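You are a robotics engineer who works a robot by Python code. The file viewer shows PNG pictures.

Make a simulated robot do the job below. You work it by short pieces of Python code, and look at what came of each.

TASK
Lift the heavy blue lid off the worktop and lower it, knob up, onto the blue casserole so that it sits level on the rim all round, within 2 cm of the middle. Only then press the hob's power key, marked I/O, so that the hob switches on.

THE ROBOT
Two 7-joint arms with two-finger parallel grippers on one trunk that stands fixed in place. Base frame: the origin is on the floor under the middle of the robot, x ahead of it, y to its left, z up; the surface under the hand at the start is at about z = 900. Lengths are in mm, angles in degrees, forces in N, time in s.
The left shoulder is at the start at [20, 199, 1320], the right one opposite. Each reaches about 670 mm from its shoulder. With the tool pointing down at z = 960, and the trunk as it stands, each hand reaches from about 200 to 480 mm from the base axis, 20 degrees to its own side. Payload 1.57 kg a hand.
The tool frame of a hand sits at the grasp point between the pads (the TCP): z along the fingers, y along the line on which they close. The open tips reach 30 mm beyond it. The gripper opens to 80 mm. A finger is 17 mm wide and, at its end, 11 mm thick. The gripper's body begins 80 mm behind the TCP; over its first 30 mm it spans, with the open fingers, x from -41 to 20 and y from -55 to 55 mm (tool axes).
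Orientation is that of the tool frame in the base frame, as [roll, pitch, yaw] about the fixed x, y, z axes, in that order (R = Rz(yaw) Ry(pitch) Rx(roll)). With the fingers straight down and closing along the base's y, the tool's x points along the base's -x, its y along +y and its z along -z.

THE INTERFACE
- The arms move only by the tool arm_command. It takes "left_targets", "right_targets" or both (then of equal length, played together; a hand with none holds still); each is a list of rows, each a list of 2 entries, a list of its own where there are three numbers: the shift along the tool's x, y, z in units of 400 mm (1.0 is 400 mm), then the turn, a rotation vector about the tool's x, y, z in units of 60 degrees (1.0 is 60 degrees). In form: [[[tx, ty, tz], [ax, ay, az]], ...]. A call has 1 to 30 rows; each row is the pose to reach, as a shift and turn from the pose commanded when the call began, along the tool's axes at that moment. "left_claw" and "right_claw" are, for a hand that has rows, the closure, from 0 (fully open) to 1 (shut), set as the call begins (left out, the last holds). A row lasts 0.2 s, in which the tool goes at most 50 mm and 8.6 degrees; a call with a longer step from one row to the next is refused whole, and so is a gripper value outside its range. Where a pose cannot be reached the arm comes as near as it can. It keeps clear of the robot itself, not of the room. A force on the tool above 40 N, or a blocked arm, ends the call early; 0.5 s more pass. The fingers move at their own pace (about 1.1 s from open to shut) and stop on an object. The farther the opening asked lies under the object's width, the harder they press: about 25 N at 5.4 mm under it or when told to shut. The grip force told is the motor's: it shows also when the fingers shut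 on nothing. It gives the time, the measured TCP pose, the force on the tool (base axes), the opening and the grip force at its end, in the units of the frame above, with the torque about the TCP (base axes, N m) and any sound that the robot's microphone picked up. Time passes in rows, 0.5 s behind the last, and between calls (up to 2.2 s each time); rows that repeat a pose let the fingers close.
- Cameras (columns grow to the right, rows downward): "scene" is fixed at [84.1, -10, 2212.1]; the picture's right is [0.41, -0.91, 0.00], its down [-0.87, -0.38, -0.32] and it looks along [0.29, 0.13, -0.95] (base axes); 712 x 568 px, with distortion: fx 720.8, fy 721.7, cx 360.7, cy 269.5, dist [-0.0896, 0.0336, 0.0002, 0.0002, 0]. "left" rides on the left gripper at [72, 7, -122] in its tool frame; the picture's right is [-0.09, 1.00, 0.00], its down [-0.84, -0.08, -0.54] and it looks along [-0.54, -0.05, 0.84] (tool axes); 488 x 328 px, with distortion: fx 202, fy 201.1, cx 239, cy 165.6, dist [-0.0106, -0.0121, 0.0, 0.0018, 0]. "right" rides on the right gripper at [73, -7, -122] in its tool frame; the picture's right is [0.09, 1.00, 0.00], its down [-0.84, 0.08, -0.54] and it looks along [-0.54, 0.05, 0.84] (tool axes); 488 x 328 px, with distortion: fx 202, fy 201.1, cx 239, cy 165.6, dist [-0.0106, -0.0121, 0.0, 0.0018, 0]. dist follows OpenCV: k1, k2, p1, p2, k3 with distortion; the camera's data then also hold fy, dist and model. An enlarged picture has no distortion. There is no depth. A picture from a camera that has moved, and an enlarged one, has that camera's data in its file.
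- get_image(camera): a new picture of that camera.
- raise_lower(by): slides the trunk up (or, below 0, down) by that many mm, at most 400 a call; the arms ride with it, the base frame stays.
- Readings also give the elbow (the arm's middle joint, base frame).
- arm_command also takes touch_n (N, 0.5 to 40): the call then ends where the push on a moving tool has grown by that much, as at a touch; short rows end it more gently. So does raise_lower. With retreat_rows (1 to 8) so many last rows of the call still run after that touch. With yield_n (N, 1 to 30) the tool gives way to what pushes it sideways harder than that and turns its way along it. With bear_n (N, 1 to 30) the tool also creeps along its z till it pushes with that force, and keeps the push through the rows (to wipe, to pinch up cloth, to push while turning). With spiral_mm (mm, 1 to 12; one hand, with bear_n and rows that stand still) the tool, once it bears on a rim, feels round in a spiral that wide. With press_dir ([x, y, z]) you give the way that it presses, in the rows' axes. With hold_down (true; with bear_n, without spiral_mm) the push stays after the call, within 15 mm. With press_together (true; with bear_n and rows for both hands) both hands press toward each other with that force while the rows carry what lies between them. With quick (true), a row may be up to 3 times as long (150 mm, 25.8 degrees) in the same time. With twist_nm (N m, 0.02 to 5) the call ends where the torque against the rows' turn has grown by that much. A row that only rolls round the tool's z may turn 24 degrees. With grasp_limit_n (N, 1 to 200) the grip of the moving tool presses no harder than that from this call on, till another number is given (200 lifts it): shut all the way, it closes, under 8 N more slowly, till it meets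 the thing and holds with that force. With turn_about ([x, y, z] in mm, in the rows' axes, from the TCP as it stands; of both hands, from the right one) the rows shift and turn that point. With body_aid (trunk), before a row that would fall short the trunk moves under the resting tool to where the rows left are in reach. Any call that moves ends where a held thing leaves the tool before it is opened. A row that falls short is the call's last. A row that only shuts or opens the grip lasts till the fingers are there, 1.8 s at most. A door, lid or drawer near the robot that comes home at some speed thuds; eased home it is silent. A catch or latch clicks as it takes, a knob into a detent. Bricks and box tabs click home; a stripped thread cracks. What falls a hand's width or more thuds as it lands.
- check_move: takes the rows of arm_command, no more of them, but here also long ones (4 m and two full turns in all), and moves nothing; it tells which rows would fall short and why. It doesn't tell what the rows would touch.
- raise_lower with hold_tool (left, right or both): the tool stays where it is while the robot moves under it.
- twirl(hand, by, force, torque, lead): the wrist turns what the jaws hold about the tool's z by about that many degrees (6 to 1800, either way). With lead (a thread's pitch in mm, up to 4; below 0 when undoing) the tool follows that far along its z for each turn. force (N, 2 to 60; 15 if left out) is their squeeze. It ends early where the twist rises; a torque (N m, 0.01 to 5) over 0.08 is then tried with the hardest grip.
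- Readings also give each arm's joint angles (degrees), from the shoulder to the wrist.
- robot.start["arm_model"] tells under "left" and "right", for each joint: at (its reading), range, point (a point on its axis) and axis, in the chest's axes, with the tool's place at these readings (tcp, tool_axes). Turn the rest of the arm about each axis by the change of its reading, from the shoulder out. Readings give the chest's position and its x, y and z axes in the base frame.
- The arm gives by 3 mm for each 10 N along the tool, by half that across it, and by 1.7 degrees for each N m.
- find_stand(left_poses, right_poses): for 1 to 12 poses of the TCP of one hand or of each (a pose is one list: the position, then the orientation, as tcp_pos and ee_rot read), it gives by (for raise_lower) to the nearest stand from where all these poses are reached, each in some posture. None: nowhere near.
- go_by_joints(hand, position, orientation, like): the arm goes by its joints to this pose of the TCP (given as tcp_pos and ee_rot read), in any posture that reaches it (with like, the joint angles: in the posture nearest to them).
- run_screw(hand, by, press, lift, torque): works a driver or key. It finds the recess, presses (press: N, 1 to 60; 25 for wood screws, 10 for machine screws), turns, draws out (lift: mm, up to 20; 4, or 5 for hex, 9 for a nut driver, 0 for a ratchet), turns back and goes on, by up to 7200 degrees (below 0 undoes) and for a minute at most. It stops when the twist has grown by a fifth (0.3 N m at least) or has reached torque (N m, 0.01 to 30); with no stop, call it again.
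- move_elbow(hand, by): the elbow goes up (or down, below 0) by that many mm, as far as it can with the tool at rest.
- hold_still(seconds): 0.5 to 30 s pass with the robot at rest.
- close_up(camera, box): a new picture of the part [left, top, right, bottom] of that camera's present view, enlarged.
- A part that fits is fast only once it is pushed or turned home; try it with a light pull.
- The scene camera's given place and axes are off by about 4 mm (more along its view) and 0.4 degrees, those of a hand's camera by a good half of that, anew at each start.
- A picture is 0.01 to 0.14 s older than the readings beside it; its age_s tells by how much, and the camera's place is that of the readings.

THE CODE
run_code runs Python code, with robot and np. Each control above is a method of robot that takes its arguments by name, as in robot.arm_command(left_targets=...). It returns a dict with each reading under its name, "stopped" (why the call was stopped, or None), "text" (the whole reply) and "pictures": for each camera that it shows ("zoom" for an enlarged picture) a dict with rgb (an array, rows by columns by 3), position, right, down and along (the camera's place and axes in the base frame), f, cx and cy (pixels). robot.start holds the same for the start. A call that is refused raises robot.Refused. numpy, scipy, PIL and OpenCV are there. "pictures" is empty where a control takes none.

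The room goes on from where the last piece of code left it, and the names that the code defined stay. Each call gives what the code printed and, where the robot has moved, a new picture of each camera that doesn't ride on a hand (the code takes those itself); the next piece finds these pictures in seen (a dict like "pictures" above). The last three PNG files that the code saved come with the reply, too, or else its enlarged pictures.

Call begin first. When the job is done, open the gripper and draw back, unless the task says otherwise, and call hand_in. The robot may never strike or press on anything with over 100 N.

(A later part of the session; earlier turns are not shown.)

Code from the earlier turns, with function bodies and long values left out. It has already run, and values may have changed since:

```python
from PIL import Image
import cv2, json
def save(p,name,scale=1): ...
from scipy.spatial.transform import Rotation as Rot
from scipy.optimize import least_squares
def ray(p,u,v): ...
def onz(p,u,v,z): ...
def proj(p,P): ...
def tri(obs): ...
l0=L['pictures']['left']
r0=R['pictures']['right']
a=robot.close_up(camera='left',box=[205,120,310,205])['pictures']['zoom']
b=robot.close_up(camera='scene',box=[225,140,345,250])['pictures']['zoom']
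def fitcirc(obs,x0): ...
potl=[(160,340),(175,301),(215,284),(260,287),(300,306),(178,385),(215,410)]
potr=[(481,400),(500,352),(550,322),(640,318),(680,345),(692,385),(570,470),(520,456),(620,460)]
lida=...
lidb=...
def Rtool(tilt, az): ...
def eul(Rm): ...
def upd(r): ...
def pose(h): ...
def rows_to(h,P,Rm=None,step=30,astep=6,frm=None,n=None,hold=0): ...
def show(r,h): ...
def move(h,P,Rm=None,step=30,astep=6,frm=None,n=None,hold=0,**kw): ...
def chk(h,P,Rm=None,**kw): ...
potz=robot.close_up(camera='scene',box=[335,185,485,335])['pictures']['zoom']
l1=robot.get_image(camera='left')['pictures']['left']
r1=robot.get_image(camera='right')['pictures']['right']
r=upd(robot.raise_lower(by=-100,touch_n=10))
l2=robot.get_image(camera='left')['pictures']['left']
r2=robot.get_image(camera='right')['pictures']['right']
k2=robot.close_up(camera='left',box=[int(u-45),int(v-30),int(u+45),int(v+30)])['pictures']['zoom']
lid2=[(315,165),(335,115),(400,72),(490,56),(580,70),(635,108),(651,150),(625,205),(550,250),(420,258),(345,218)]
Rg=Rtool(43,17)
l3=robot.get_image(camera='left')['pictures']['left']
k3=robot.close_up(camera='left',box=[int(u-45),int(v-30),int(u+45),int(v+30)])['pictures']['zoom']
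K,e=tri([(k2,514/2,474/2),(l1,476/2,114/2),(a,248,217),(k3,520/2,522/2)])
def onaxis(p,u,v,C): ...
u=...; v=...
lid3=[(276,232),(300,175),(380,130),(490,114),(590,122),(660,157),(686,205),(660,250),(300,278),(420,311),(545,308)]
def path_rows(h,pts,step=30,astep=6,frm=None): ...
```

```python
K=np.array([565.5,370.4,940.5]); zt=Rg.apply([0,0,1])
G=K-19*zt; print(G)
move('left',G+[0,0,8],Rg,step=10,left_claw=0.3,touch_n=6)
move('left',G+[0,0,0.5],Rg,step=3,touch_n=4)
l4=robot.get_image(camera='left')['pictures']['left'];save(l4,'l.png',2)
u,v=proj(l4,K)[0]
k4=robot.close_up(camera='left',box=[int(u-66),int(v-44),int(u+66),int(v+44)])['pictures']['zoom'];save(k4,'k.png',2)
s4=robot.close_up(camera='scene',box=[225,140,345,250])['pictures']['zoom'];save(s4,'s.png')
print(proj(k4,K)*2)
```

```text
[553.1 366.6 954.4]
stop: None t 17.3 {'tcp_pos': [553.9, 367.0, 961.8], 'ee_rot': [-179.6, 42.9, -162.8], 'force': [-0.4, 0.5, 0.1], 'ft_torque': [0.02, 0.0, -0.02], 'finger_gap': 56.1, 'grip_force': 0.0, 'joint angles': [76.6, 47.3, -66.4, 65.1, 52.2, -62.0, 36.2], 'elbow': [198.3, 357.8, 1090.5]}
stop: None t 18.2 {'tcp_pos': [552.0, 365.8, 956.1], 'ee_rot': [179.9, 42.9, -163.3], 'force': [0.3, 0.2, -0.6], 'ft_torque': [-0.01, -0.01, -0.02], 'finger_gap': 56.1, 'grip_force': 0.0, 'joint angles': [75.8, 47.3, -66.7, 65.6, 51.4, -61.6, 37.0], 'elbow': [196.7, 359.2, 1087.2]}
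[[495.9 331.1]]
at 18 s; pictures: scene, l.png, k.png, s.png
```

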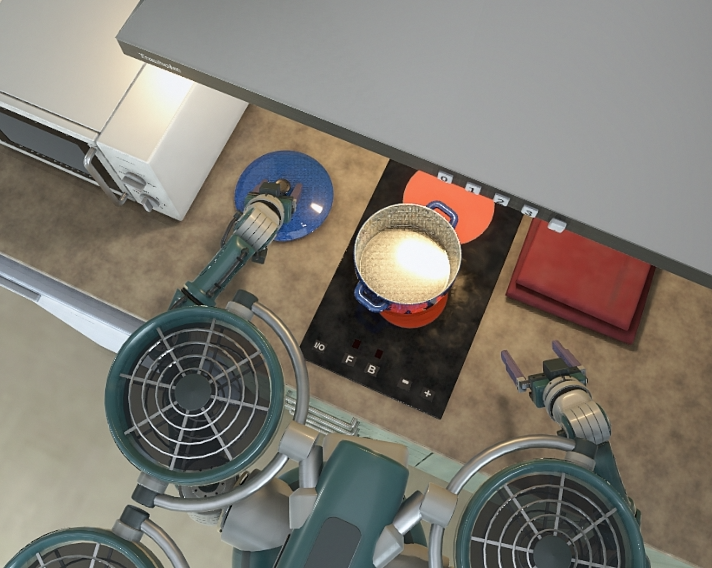

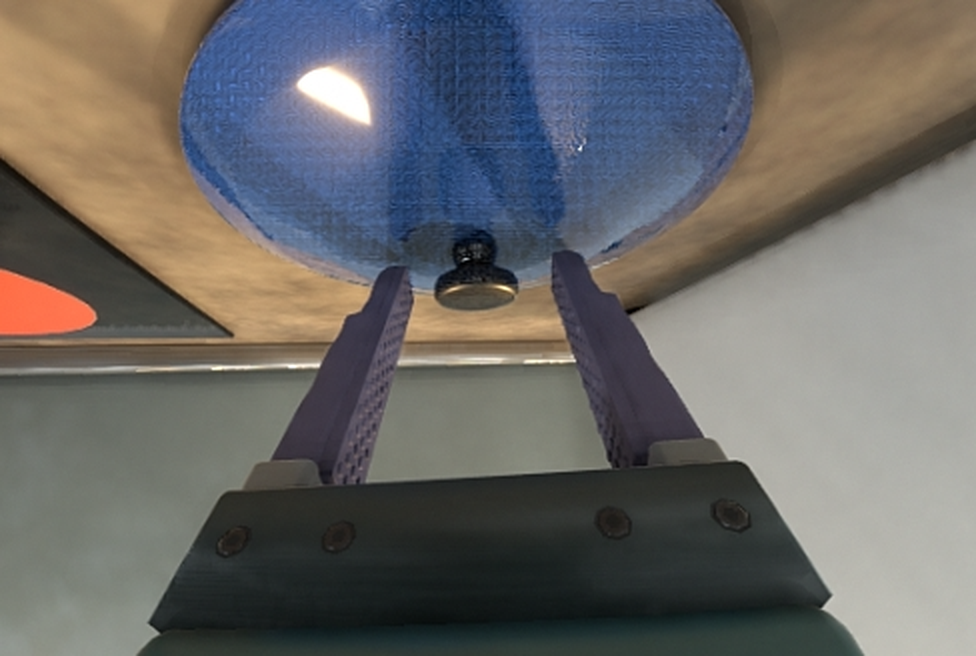

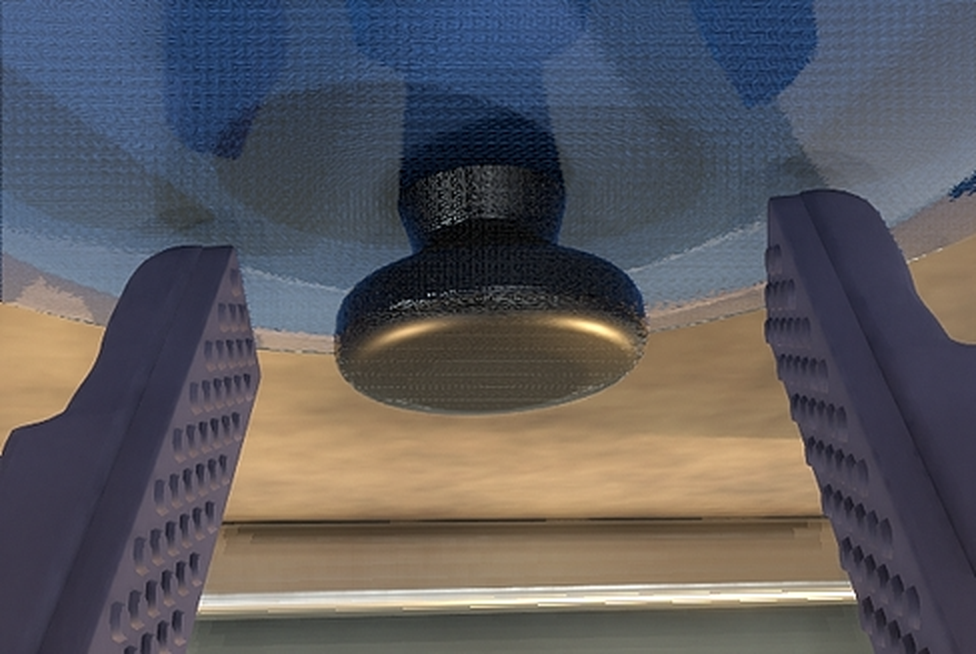

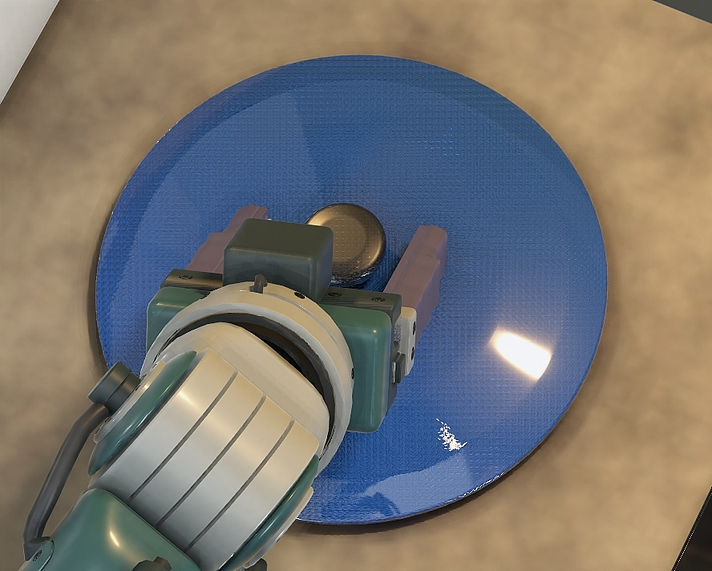

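```python
p,Rm=pose('left')
for sy in(-1,1):
  for sx in(1,-1):
    print(sy,sx,proj(k4,p+Rm.apply([8.5*sx,28*sy,30]))*2)
def toolplane(pic,u,v,y):
    o,d=ray(pic,u,v); o=Rm.inv().apply(o-p); d=Rm.inv().apply(d); return o+d*(y-o[1])/d[1]
for u,v,y in [(232,246,-28),(260,375,-28),(769,198,28),(766,330,28)]: print(toolplane(k4,u/2,v/2,y))
print('knob',tri([(k4,492/2,362/2),(b,342,238),(a,248,217),(k2,514/2,474/2)]))
print('knob tool', Rm.inv().apply(K-p))
for nm,u,v in [('headL',335,345),('headR',648,318),('baseL',400,205),('baseR',566,192)]: print(nm,np.round(onaxis(k4,u/2,v/2,K),1))
print('scene tips',proj(s4,[p+Rm.apply([-8.5,28,30]),p+Rm.apply([-8.5,-28,30]),K+[0,0,3.5]]))
```

```text
-1 1 [[231.  248.7]]
-1 -1 [[258.6 383.9]]
1 1 [[741.8 204. ]]
1 -1 [[742.3 343.7]]
[  8.5 -28.   30.8]
[ -8.2 -28.   31.7]
[16.7 28.  11.4]
[ 2.  28.  12.7]
knob (array([568.3, 370.8, 942.8]), [0.4, 0.5, 0.3, 0.3])
knob tool [ 0.2  0.5 21.1]
headL [940.8 -17.3]
headR [940.2  16.4]
baseL [925.   -9.5]
baseR [924.9   8.7]
scene tips [[274.3 210.7]
 [421.4 227.6]
 [340.1 244.1]]
at 18 s; pictures: none, as the robot has not moved
```

```python
r=upd(robot.arm_command(left_targets=[[[-0.5/400,-0.5/400,1.7/400],[0,0,0]],[[-0.8/400,-0.8/400,3.5/400],[0,0,0]]],touch_n=4));show(r,'left')
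Z0=[[0,0,0],[0,0,0]]
r=upd(robot.arm_command(left_targets=[Z0]*6,left_claw=1.0));show(r,'left')
l5=robot.get_image(camera='left')['pictures']['left'];save(l5,'l.png',2)
k5=robot.close_up(camera='left',box=[int(u0-66) if 0 else 173,98,305,186])['pictures']['zoom'];save(k5,'k.png',2)
```

```text
stop: None t 18.9 {'tcp_pos': [556.0, 366.5, 955.1], 'ee_rot': [179.9, 42.9, -163.3], 'force': [-0.7, 0.1, 0.8], 'ft_torque': [-0.04, -0.01, 0.04], 'finger_gap': 56.1, 'grip_force': 0.0, 'joint angles': [75.9, 46.3, -66.7, 63.8, 51.5, -61.1, 36.2], 'elbow': [200.2, 354.5, 1086.8]}
stop: None t 20.9 {'tcp_pos': [555.4, 366.4, 955.1], 'ee_rot': [-179.9, 43.1, -162.9], 'force': [-0.1, -1.4, 3.2], 'mean force': [-0.04, -0.88, 1.82], 'ft_torque': [0.01, -0.03, 0.01], 'finger_gap': 32.4, 'grip_force': 25.2, 'joint angles': [75.9, 46.3, -66.7, 64.0, 51.2, -61.1, 36.7], 'elbow': [200.2, 354.5, 1086.8]}
at 21 s; pictures: scene, l.png, k.png
```

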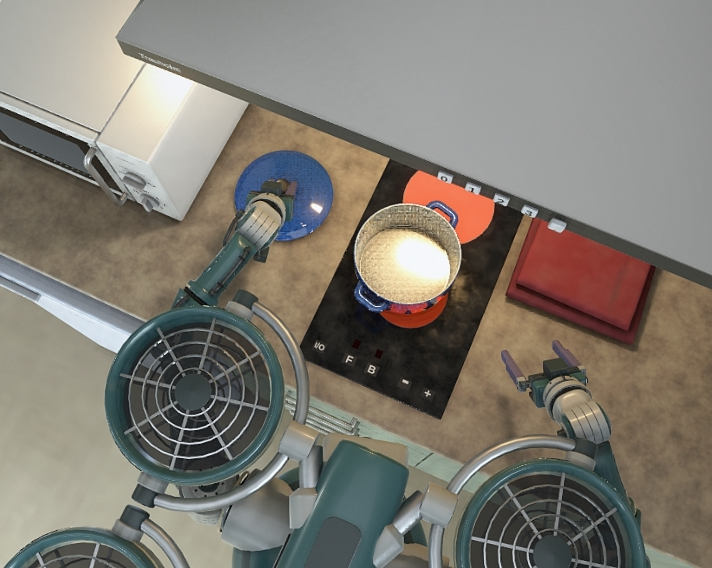

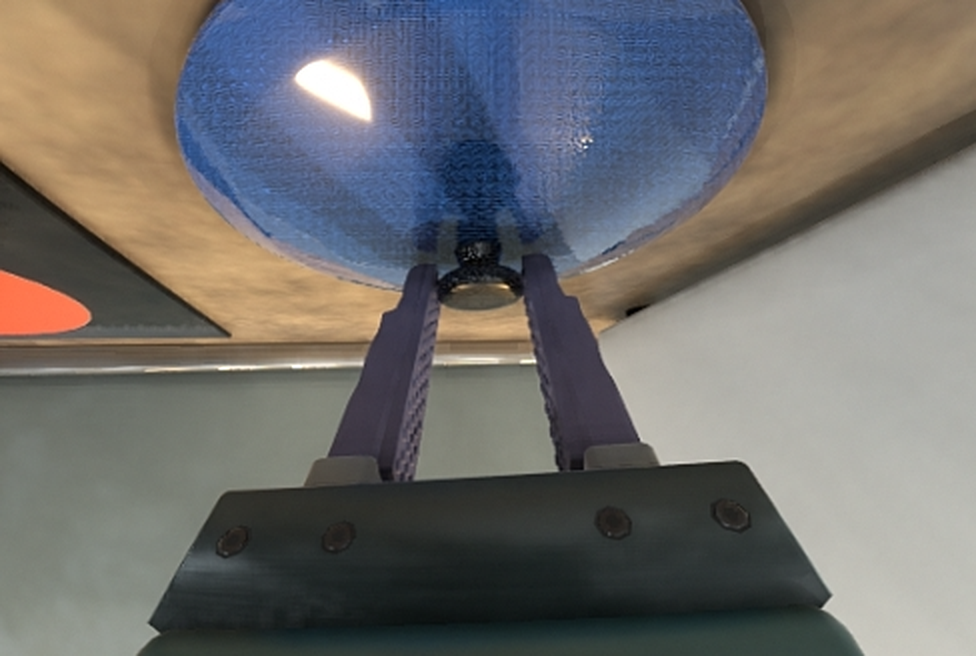

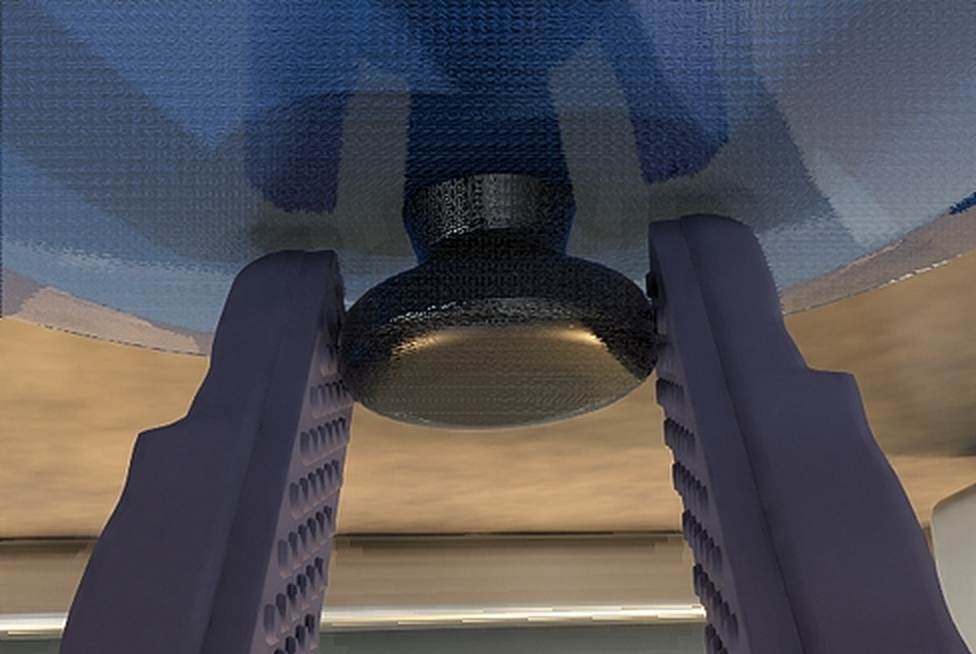

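```python
pg,Rgg=pose('left')
def shift(h,d,n,hold=0,Rc=None,**kw):
    Rc=Rc if Rc is not None else pose(h)[1]
    dd=Rc.inv().apply(np.array(d,float))
    rows=[[list(dd*i/n/400),[0,0,0]] for i in range(1,n+1)]
    rows+= [rows[-1]]*hold
    r=upd(robot.arm_command(**{h+'_targets':rows},**kw));show(r,h);return r
shift('left',[0,0,22],10,hold=3,Rc=Rgg)
l6=robot.get_image(camera='left')['pictures']['left'];save(l6,'l.png',2)
k6=robot.close_up(camera='left',box=[173,98,305,186])['pictures']['zoom'];save(k6,'k.png',2)
r=upd(robot.hold_still(seconds=2));show(r,'left')
k7=robot.close_up(camera='left',box=[173,98,305,186])['pictures']['zoom'];save(k7,'k2.png',2)
```

```text
stop: None t 24.4 {'tcp_pos': [555.9, 367.4, 977.1], 'ee_rot': [-180.0, 42.7, -162.9], 'force': [0.8, 0.3, -4.9], 'mean force': [-0.16, -0.1, -6.01], 'ft_torque': [-0.02, 0.06, -0.04], 'finger_gap': 32.4, 'grip_force': 25.1, 'joint angles': [78.6, 45.9, -65.7, 63.3, 52.2, -64.2, 34.8], 'elbow': [201.1, 356.1, 1099.4]}
stop: None t 26.4 {'tcp_pos': [556.2, 367.4, 977.0], 'ee_rot': [-180.0, 42.7, -162.9], 'force': [0.4, -0.5, -6.5], 'mean force': [-0.03, -0.07, -5.87], 'ft_torque': [0.01, 0.04, 0.02], 'finger_gap': 32.4, 'grip_force': 25.2, 'joint angles': [78.6, 45.9, -65.7, 63.2, 52.3, -64.1, 34.7], 'elbow': [200.3, 353.6, 1097.2]}
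at 26 s; pictures: scene, l.png, k.png, k2.png
```

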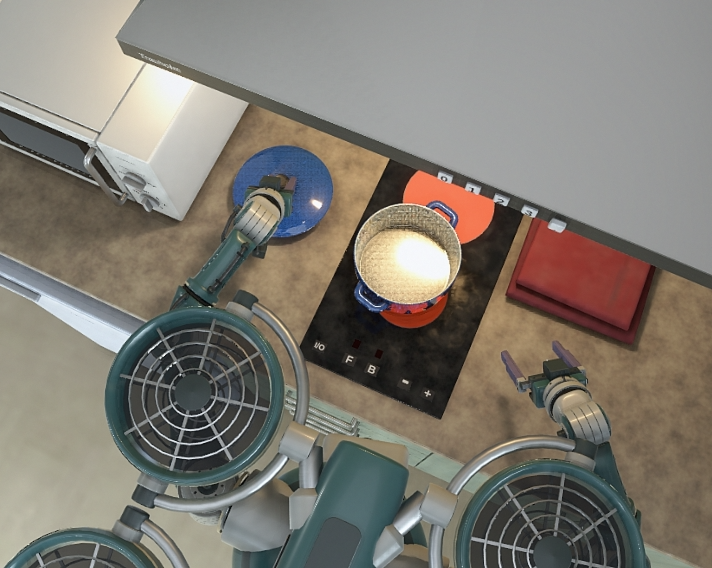

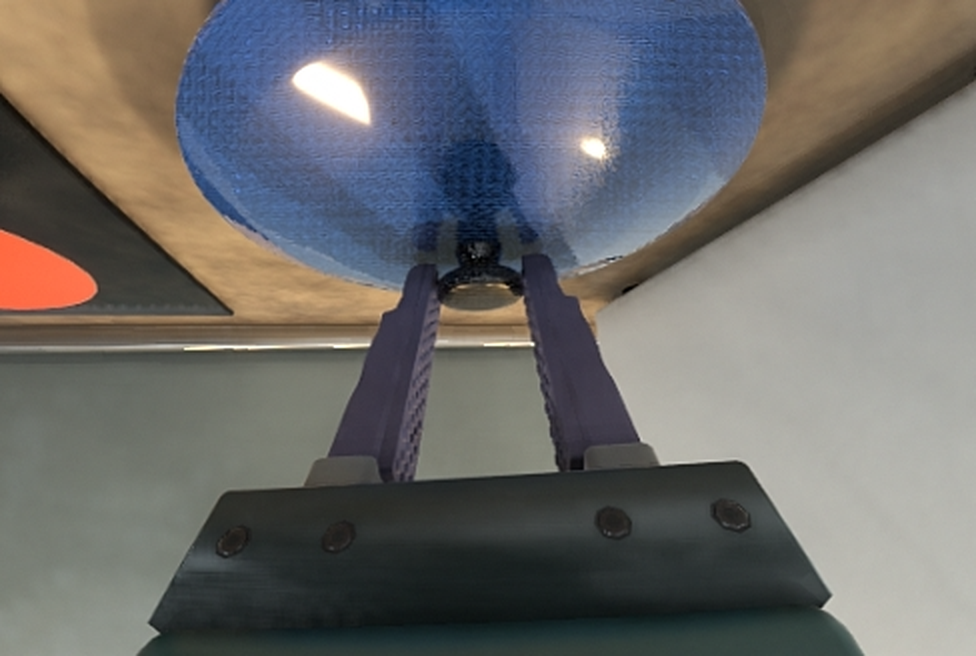

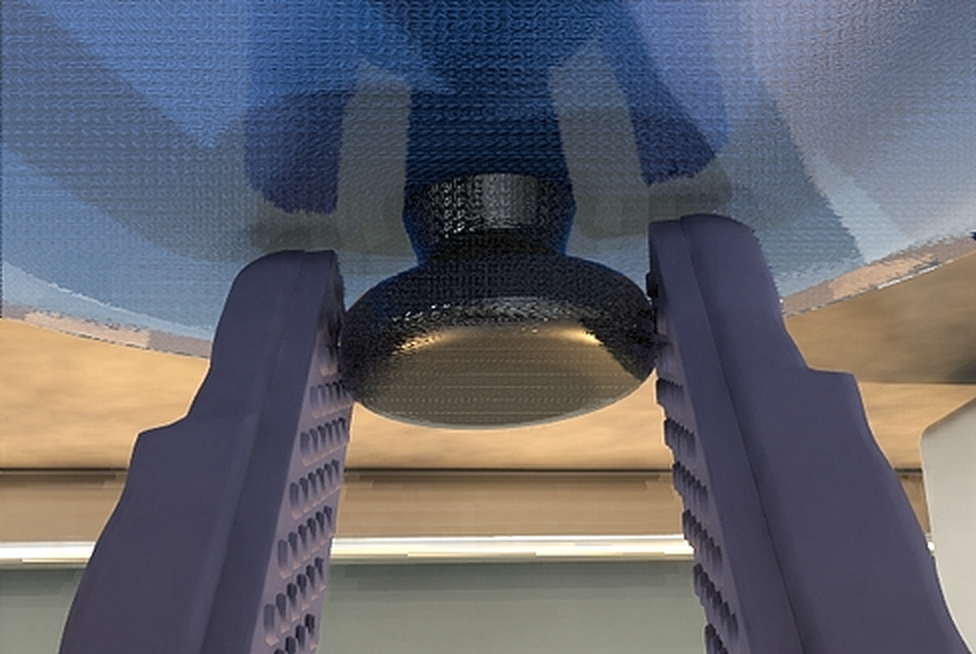

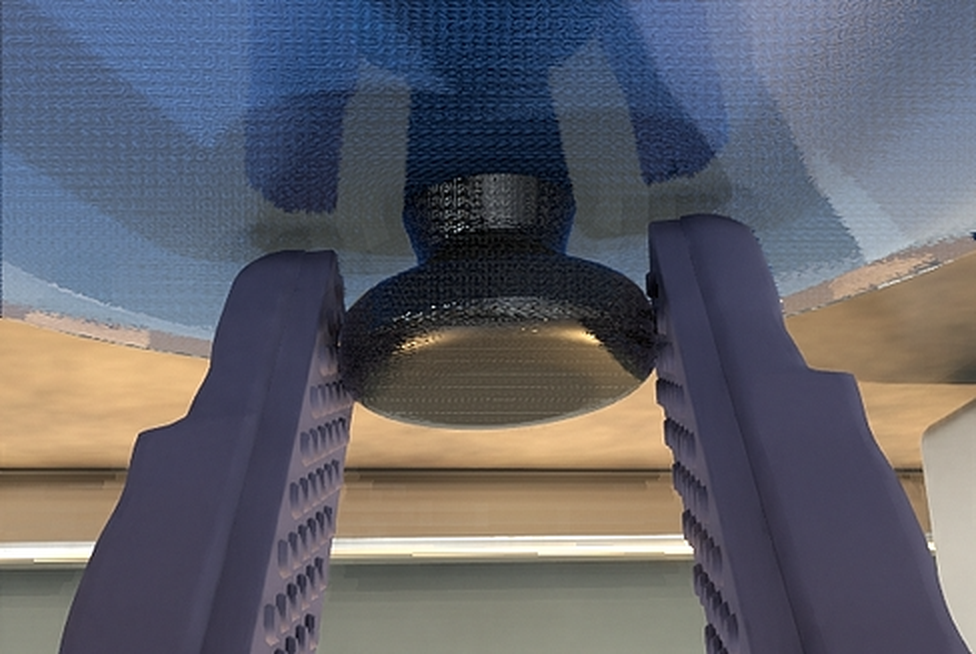

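```python
move('left',[540,355,1092],Rg,step=10)
l8=robot.get_image(camera='left')['pictures']['left'];save(l8,'l.png',2)
r8=robot.get_image(camera='right')['pictures']['right']
u,v=proj(r8,[530,200,1010])[0]
z8=robot.close_up(camera='right',box=[255,140,435,260])['pictures']['zoom'];save(z8,'k.png',2)
potc2=[(350,69),(250,89),(180,150),(142,250),(230,425),(330,454),(420,444),(490,403),(540,330),(551,270),(530,180),(440,92)]
potr1=[(540,297),(560,270),(620,250),(690,249),(740,265),(753,283),(735,305),(690,320),(570,320)]
potl1=[(40,0),(85,55),(120,115),(130,160),(110,188),(60,202)]
potl2=[(0,287),(60,309),(97,335),(70,358),(10,362)]
hf=lambda q:[(u/2,v/2) for u,v in q]
print(fitcirc([(potz,potc2),(r1,hf(potr1))],[520,90,1000,97]))
print(fitcirc([(potz,potc2),(l1,hf(potl1)),(l0,hf(potl))],[520,90,1000,97]))
print(fitcirc([(potz,potc2),(l1,hf(potl1)),(l0,hf(potl)),(r1,hf(potr1)),(r0,hf(potr))],[520,90,1000,97]))
```

```text
stop: None t 29.9 {'tcp_pos': [539.2, 353.6, 1090.7], 'ee_rot': [179.9, 43.1, -163.0], 'force': [-0.7, -0.6, -5.7], 'ft_torque': [-0.02, 0.05, 0.01], 'finger_gap': 32.4, 'grip_force': 25.1, 'joint angles': [89.3, 41.3, -51.9, 63.7, 48.2, -85.3, 27.7], 'elbow': [213.0, 341.8, 1133.4]}
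(array([519.5,  90.4, 999.4,  97.4]), array([-0.6, -0.1, -1.5, -0.6,  1.9, -0.9, -0.9, -1.1, -1.3, -1.6, -1.4,
       -0.9,  0.8,  3.7,  4.8, -0.3, -4.2, -1.6,  3.4,  2.3, -0.1]))
(array([521.6,  91. , 992.3,  97.6]), array([ 0.2,  0.6, -1.1, -0.3,  1.9, -0.9, -0.8, -0.9, -0.8, -1. , -0.6,
        0. ,  8.3,  2.9, -2.2, -2.8, -1.8,  0.1,  0.5, -1.5, -2.2, -1.4,
       -2.5,  5.9,  0.3]))
(array([520.2,  92.7, 997.3,  97.3]), array([-1. , -1.4, -3.3, -2.3,  1.8,  0. ,  0.8,  1.1,  1.2,  0.8,  0.5,
       -0.3, 11.7,  6. , -0.3, -3. , -4.7, -5.7, -1.7, -1.9, -1.3,  0.3,
       -0.6,  2.2, -3.9,  2.1,  3.2,  3.4, -1.8, -4.8, -0.9,  5.8,  6.1,
        3.5,  0.4,  1. , -2.8, -3.9, -4.2, -3.1,  2.8, -0.6, -0.9]))
at 30 s; pictures: scene, l.png, k.png
```

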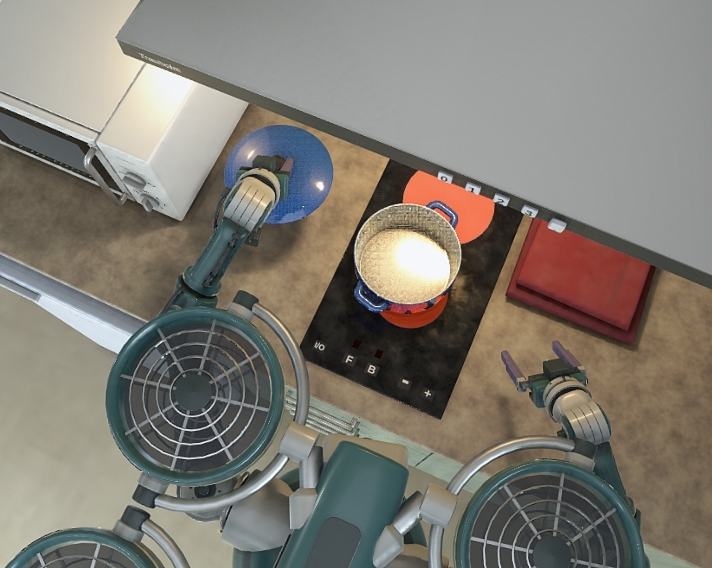

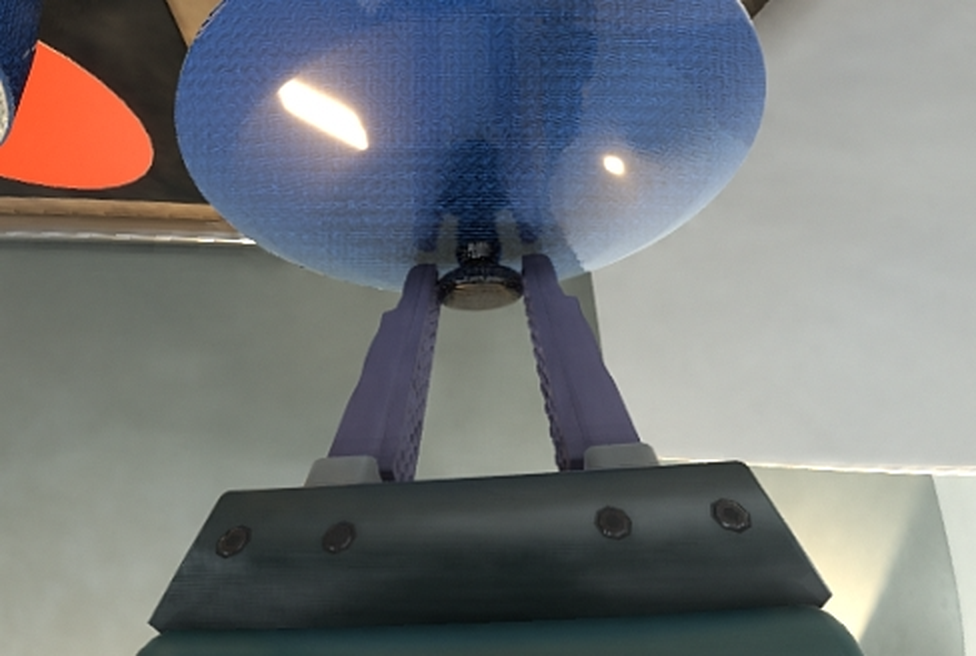

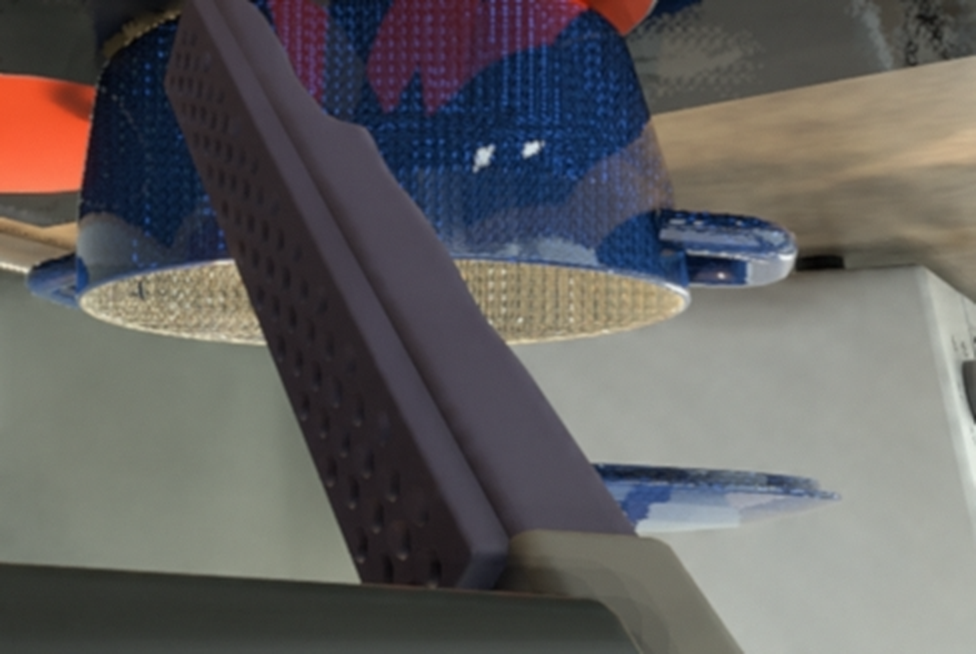

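```python
camR=np.array([73,-7,-122.])
for C,t,az in [([420,-250,1020],75,55),([400,-250,1020],75,45),([380,-250,1020],75,35),([440,-250,1025],72,65),([380,-230,1025],72,30)]:
    Rr=Rtool(t,az);P=np.array(C)-Rr.apply(camR);print(C,t,az,P,end=' ');chk('right',P,Rr)
```

```text
[420, -250, 1020] 75 55 [ 492.7 -134.  1058.9] right hand would fall short: row 2, 3, 4, 5, 6, 7 (row 2: joint 7 at its end (1 is at the shoulder); short by 11.0 mm and 5.0 degrees; another posture of the arm reaches the last pose; with body_aid the robot looks for a place from which the rows are in reach)
[400, -250, 1020] 75 45 [ 491.7 -148.4 1058.9] right hand would fall short: row 3, 4, 5, 6, 7 (row 3: joint 7 at its end (1 is at the shoulder); short by 6.0 mm and 2.0 degrees; another posture of the arm reaches the last pose; with body_aid the robot looks for a place from which the rows are in reach)
[380, -250, 1020] 75 35 [ 488.  -165.8 1058.9] every row is in reach
[440, -250, 1025] 72 65 [ 492.2 -121.4 1056.7] right hand would fall short: row 2, 3, 4, 5, 6, 7, 8 (row 2: joint 7 at its end (1 is at the shoulder); short by 11.0 mm and 5.0 degrees; another posture of the arm reaches the last pose; with body_aid the robot looks for a place from which the rows are in reach)
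[380, -230, 1025] 72 30 [ 496.5 -154.6 1056.7] every row is in reach
at 30 s; pictures: scene
```

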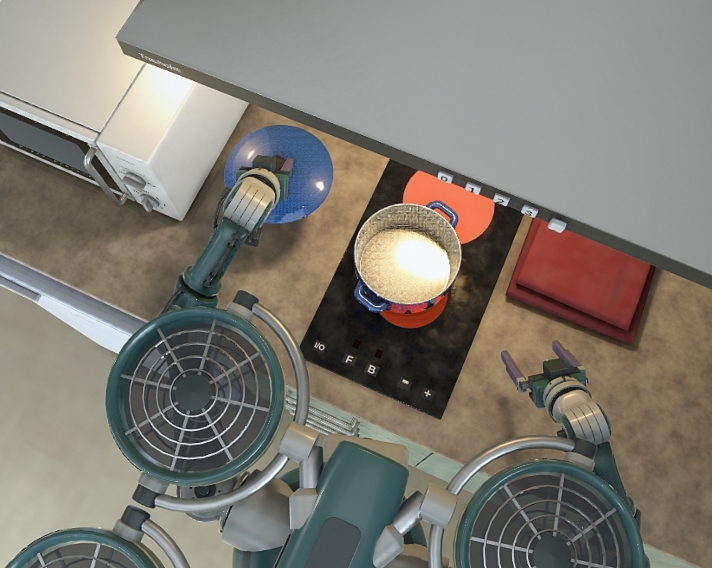

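```python
Rr=Rtool(75,36);P=np.array([355,-240,1015])-Rr.apply(camR);chk('right',P,Rr)
move('right',P,Rr)
off=Rgg.inv().apply(np.array([567.3,370.6,940.5])-pg);print('knob in tool',off)
Rp=Rtool(43,-15)
pot=np.array([520.5,91.5,997])
T=np.array([pot[0],pot[1],0])-Rp.apply(off);T[2]=1090;print(T)
chk('left',T,Rp,step=12)
move('left',T,Rp,step=12,hold=2)
l9=robot.get_image(camera='left')['pictures']['left'];save(l9,'l.png',2)
r9=robot.get_image(camera='right')['pictures']['right']
u,v=proj(r9,[520,91,1010])[0];print(u,v)
rb=[int(u-90),max(0,int(v-60)),int(u+90),max(0,int(v-60))+120]
z9=robot.close_up(camera='right',box=rb)['pictures']['zoom'];save(z9,'k.png',2)
s9=robot.close_up(camera='scene',box=[335,175,485,335])['pictures']['zoom'];save(s9,'s.png')
```

```text
every row is in reach
stop: None t 31.5 {'tcp_pos': [461.2, -153.6, 1053.4], 'ee_rot': [179.7, 75.0, -144.4], 'force': [-0.4, -0.4, -1.4], 'ft_torque': [-0.02, 0.01, 0.01], 'finger_gap': 79.8, 'grip_force': 0.0, 'joint angles': [48.3, 62.5, -41.4, 116.5, -116.9, 32.8, -165.2], 'elbow': [127.4, -406.1, 1049.5]}
knob in tool [ 0.8  0.5 19.3]
[ 508.2   94.2 1090. ]
every row is in reach
stop: None t 36.5 {'tcp_pos': [508.6, 94.9, 1090.0], 'ee_rot': [-180.0, 43.0, 165.2], 'force': [0.3, -0.7, -5.3], 'mean force': [0.15, -0.37, -5.74], 'ft_torque': [0.02, 0.06, -0.05], 'finger_gap': 32.4, 'grip_force': 24.8, 'joint angles': [86.0, 22.2, -51.9, 83.7, 53.4, -90.9, 33.2], 'elbow': [251.2, 270.5, 1118.8]}
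340.0527764426589 107.45311529481026
at 37 s; pictures: scene, l.png, k.png, s.png
```

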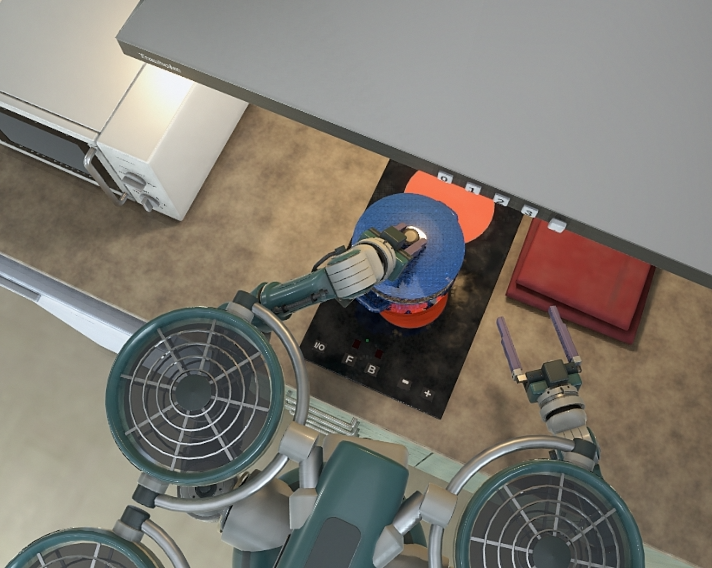

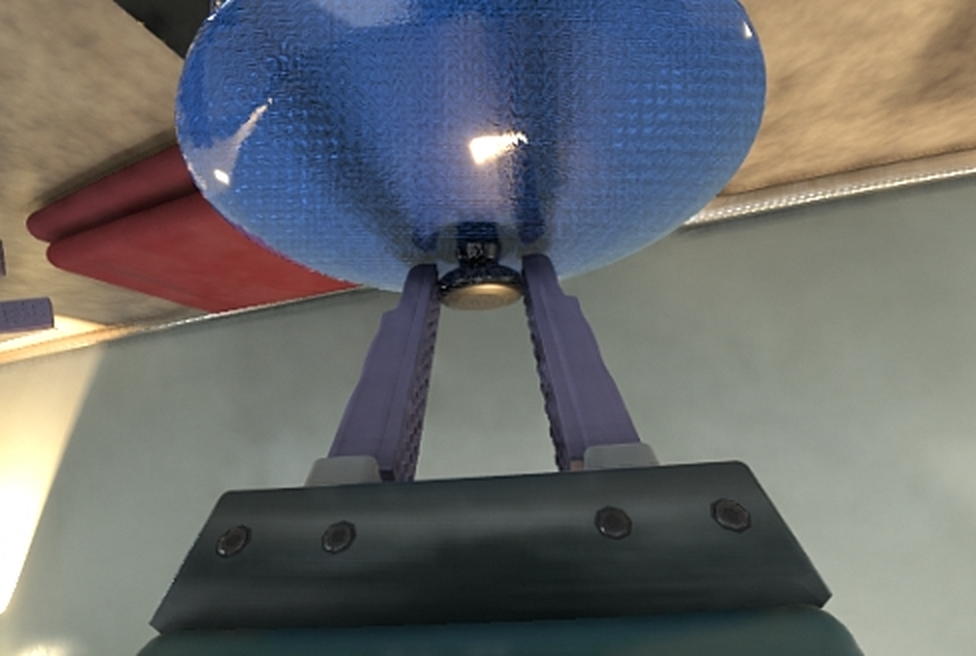

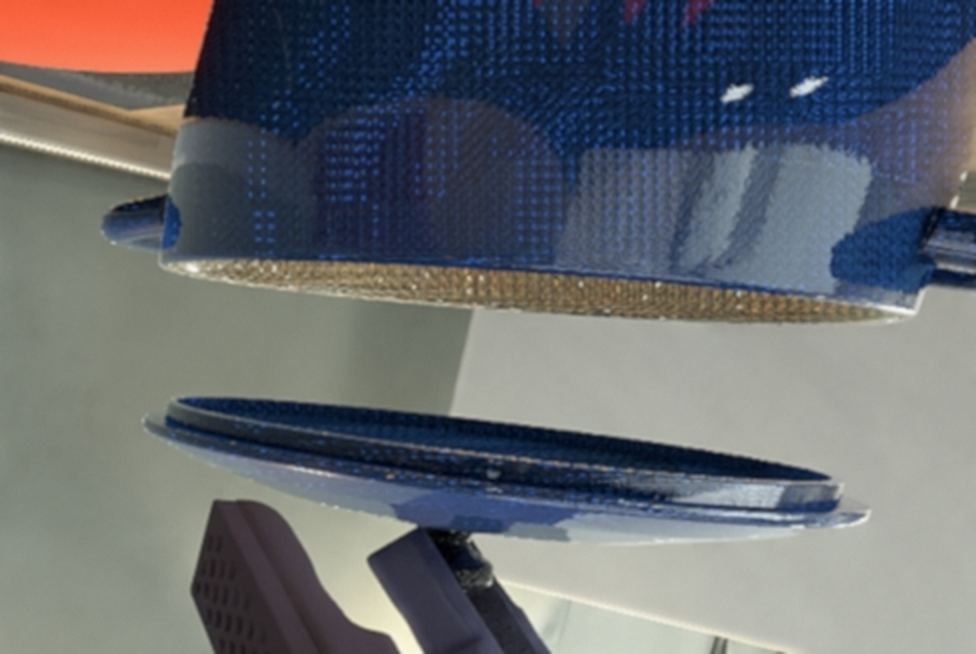

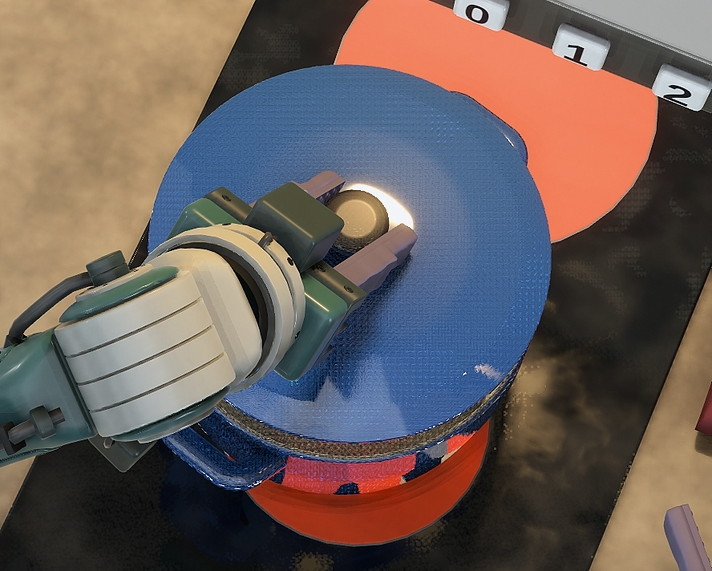

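```python
def side(p,Lp,Rp_,r=None,D=None):
    o,d1=ray(p,Lp[0]/2,Lp[1]/2);_,d2=ray(p,Rp_[0]/2,Rp_[1]/2)
    a1,a2=np.arctan2(d1[1],d1[0]),np.arctan2(d2[1],d2[0]);h=abs(a2-a1)/2;am=(a1+a2)/2
    if D is None: D=r/np.sin(h)
    t=D*np.cos(h)
    z=[o[2]+t*d[2]/np.hypot(d[0],d[1]) for d in(d1,d2)]
    return dict(az=round(np.degrees(am),2),D=round(D,1),r=round(D*np.sin(h),1),C=o[:2]+D*np.array([np.cos(am),np.sin(am)]),z=np.round(z,1))
D=np.hypot(*(pot[:2]-z9['position'][:2]))
print('pot',side(z9,(160,264),(917,310),D=D))
print('lid',side(z9,(143,420),(871,513),D=D))
print('lip',side(z9,(168,401),(844,485),D=D))
def fitz(p,pts,z):
    P=np.array([onz(p,u,v,z)[:2] for u,v in pts])
    s=least_squares(lambda x:np.hypot(P[:,0]-x[0],P[:,1]-x[1])-x[2],[520,90,97]);return s.x,np.round(s.fun,1)
lids=[(350,65),(260,82),(190,135),(155,195),(440,87),(500,125),(540,190),(551,260),(525,350),(470,409),(400,437),(340,443),(270,427)]
for dz in (0,3):
    print(fitz(potz,potc2,997+dz)[0],fitz(s9,lids,1043+dz))
print('knob',onz(s9,360,212,1079))
```

```text
pot {'az': np.float64(63.41), 'D': np.float64(369.9), 'r': np.float64(97.0), 'C': array([519.3,  92.1]), 'z': array([996.1, 995.1])}
lid {'az': np.float64(63.91), 'D': np.float64(369.9), 'r': np.float64(98.5), 'C': array([516.4,  93.5]), 'z': array([1043.8, 1043.9])}
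lip {'az': np.float64(63.91), 'D': np.float64(369.9), 'r': np.float64(91.5), 'C': array([516.4,  93.5]), 'z': array([1037.2, 1038.1])}
[519.8  91.1  96.9] (array([517.8,  91.7,  98.4]), array([-0.6, -0.1, -0.3,  0.5, -0.7,  1.6,  0.5, -0.6, -0.5,  0.2, -0.6,
        0.1,  0.4]))
[518.7  90.9  96.7] (array([516.7,  91.5,  98.1]), array([-0.6, -0.1, -0.3,  0.5, -0.7,  1.6,  0.5, -0.6, -0.5,  0.2, -0.6,
        0.1,  0.4]))
knob [ 523.6   91.3 1079. ]
at 37 s; pictures: none, as the robot has not moved
```

```python
print(onz(b,342,238,944),fitz(b,lidb,907)[0])
shift('left',[2.7,-1.1,-35],10,hold=2,touch_n=3)
z10=robot.close_up(camera='right',box=rb)['pictures']['zoom'];save(z10,'k.png',2)
s10=robot.close_up(camera='scene',box=[335,175,485,335])['pictures']['zoom'];save(s10,'s.png')
l10=robot.get_image(camera='left')['pictures']['left'];save(l10,'l.png',2)
```

```text
[568.  370.9 944. ] [565.8 370.2  98.3]
stop: None t 39.1 {'tcp_pos': [510.0, 94.9, 1056.6], 'ee_rot': [180.0, 43.2, 165.2], 'force': [0.0, -0.8, -6.4], 'mean force': [0.16, -0.08, -6.57], 'ft_torque': [0.02, 0.05, -0.01], 'finger_gap': 32.4, 'grip_force': 25.3, 'joint angles': [80.6, 23.7, -53.2, 86.9, 50.6, -87.5, 34.6], 'elbow': [243.8, 275.0, 1098.2]}
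at 39 s; pictures: scene, k.png, s.png, l.png
```

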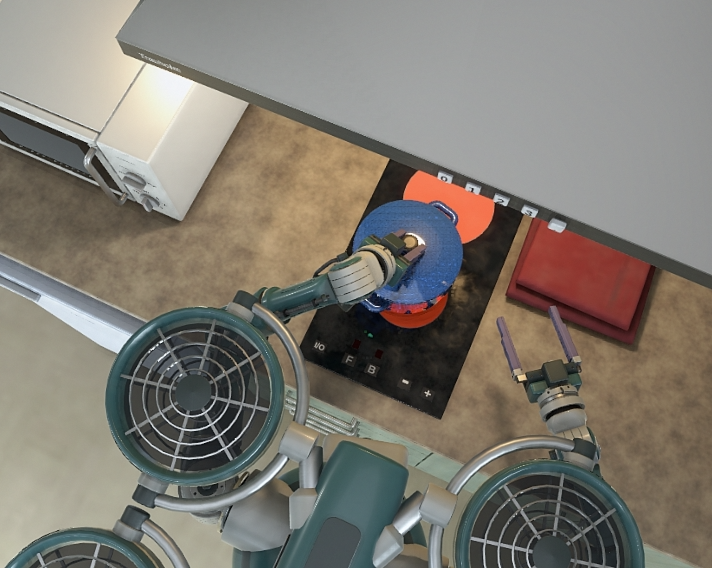

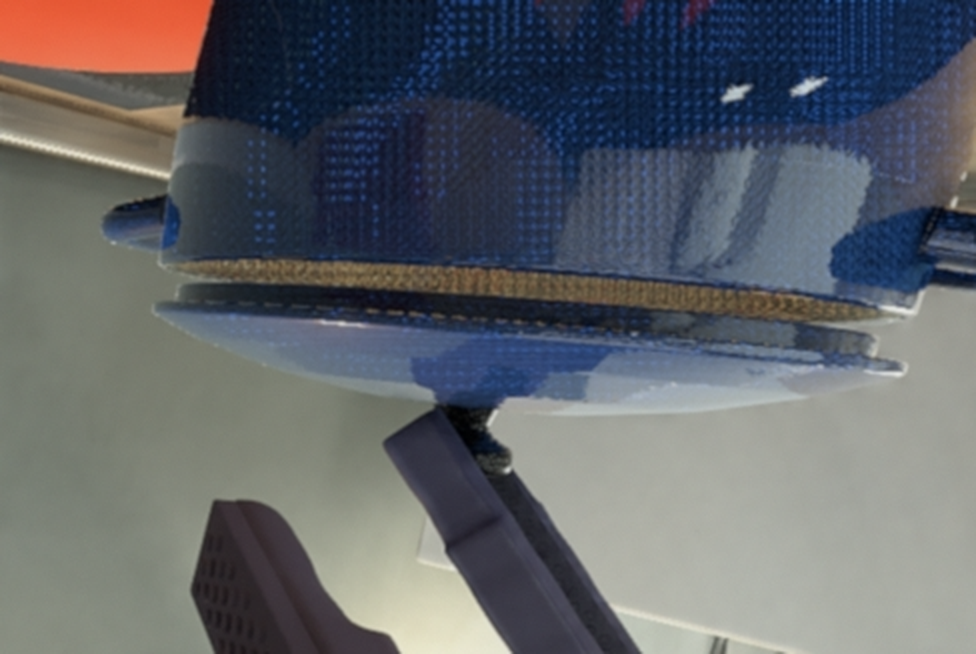

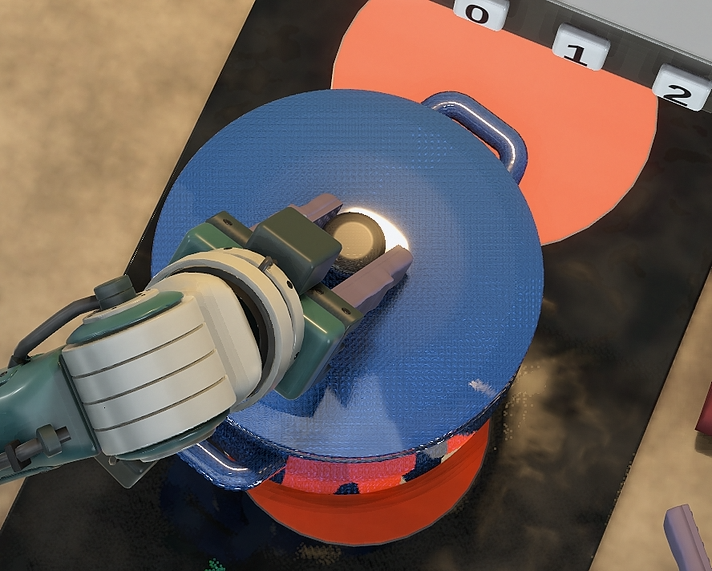

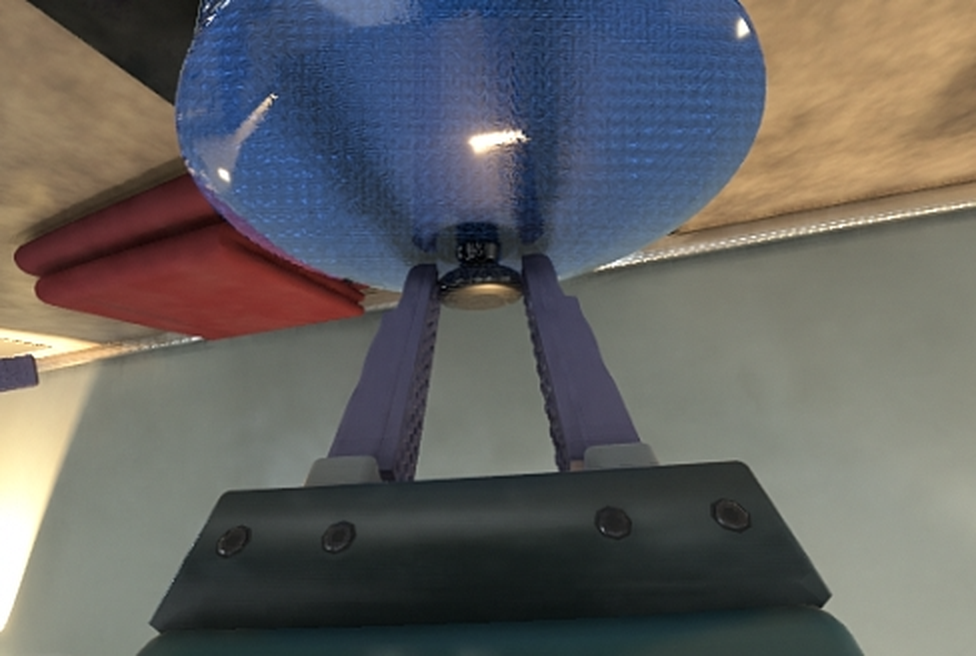

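```python
print('pot',side(z10,(160,264),(917,310),D=D))
print('lid',side(z10,(152,308),(907,369),D=D))
print('lip',side(z10,(179,285),(877,342),D=D))
# sub-pixel edge fits in the scene view
from scipy.ndimage import map_coordinates,gaussian_filter
def edgefit(p,C,z,r,angs,w=4):
    im=gaussian_filter(p['rgb'].astype(float),(0.7,0.7,0));pts=[]
    for an in np.radians(angs):
        rr=np.arange(r-w,r+w,0.1);P=np.stack([C[0]+rr*np.cos(an),C[1]+rr*np.sin(an),rr*0+z],1);uv=proj(p,P)
        v=np.stack([map_coordinates(im[...,c],[uv[:,1],uv[:,0]],order=1) for c in range(3)],1)
        g=np.gradient(v[:,0]-v[:,2]); pts.append(P[np.argmax(g),:2])
    P=np.array(pts);s=least_squares(lambda x:np.hypot(P[:,0]-x[0],P[:,1]-x[1])-x[2],[C[0],C[1],r],loss='soft_l1',f_scale=0.3)
    return s.x,np.round(s.fun,1)
lids10=[(345,89),(260,104),(190,158),(158,220),(420,104),(490,145),(530,200),(544,280),(520,368),(465,427),(400,452),(340,457),(270,441)]
print(fitz(potz,potc2,996)[0],fitz(s10,lids10,1010.5))
# overlay
def overlay(p,circs,name,scale=2):
    im=cv2.resize(p['rgb'],None,fx=scale,fy=scale,interpolation=cv2.INTER_CUBIC).copy()
    for C,r,col in circs:
        an=np.radians(np.arange(0,360,5));uv=(proj(p,np.stack([C[0]+r*np.cos(an),C[1]+r*np.sin(an),an*0+C[2]],1))+.5)*scale-.5
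        for u,v in uv: cv2.circle(im,(int(round(u)),int(round(v))),2,col,-1)
    Image.fromarray(im).save(name)
cp=fitz(potz,potc2,996)[0];cl=fitz(s10,lids10,1010.5)[0]
overlay(potz,[([cp[0],cp[1],996],cp[2],(0,255,0))],'o1.png');overlay(s10,[([cl[0],cl[1],1010.5],cl[2],(0,255,0))],'o2.png')
```

```text
pot {'az': np.float64(63.41), 'D': np.float64(369.9), 'r': np.float64(97.0), 'C': array([519.3,  92. ]), 'z': array([996.1, 995. ])}
lid {'az': np.float64(63.52), 'D': np.float64(369.9), 'r': np.float64(98.2), 'C': array([518.7,  92.3]), 'z': array([1009.2, 1008.7])}
lip {'az': np.float64(63.51), 'D': np.float64(369.9), 'r': np.float64(90.9), 'C': array([518.7,  92.3]), 'z': array([1001.7, 1002.9])}
[520.1  91.2  97. ] (array([519.9,  91.2,  98.3]), array([-0.8,  0.7,  0.4,  0.1, -1.2,  0.7,  0.9, -0.8,  0.1,  1. , -0.4,
       -0.5, -0.2]))
at 39 s; pictures: o1.png, o2.png
```

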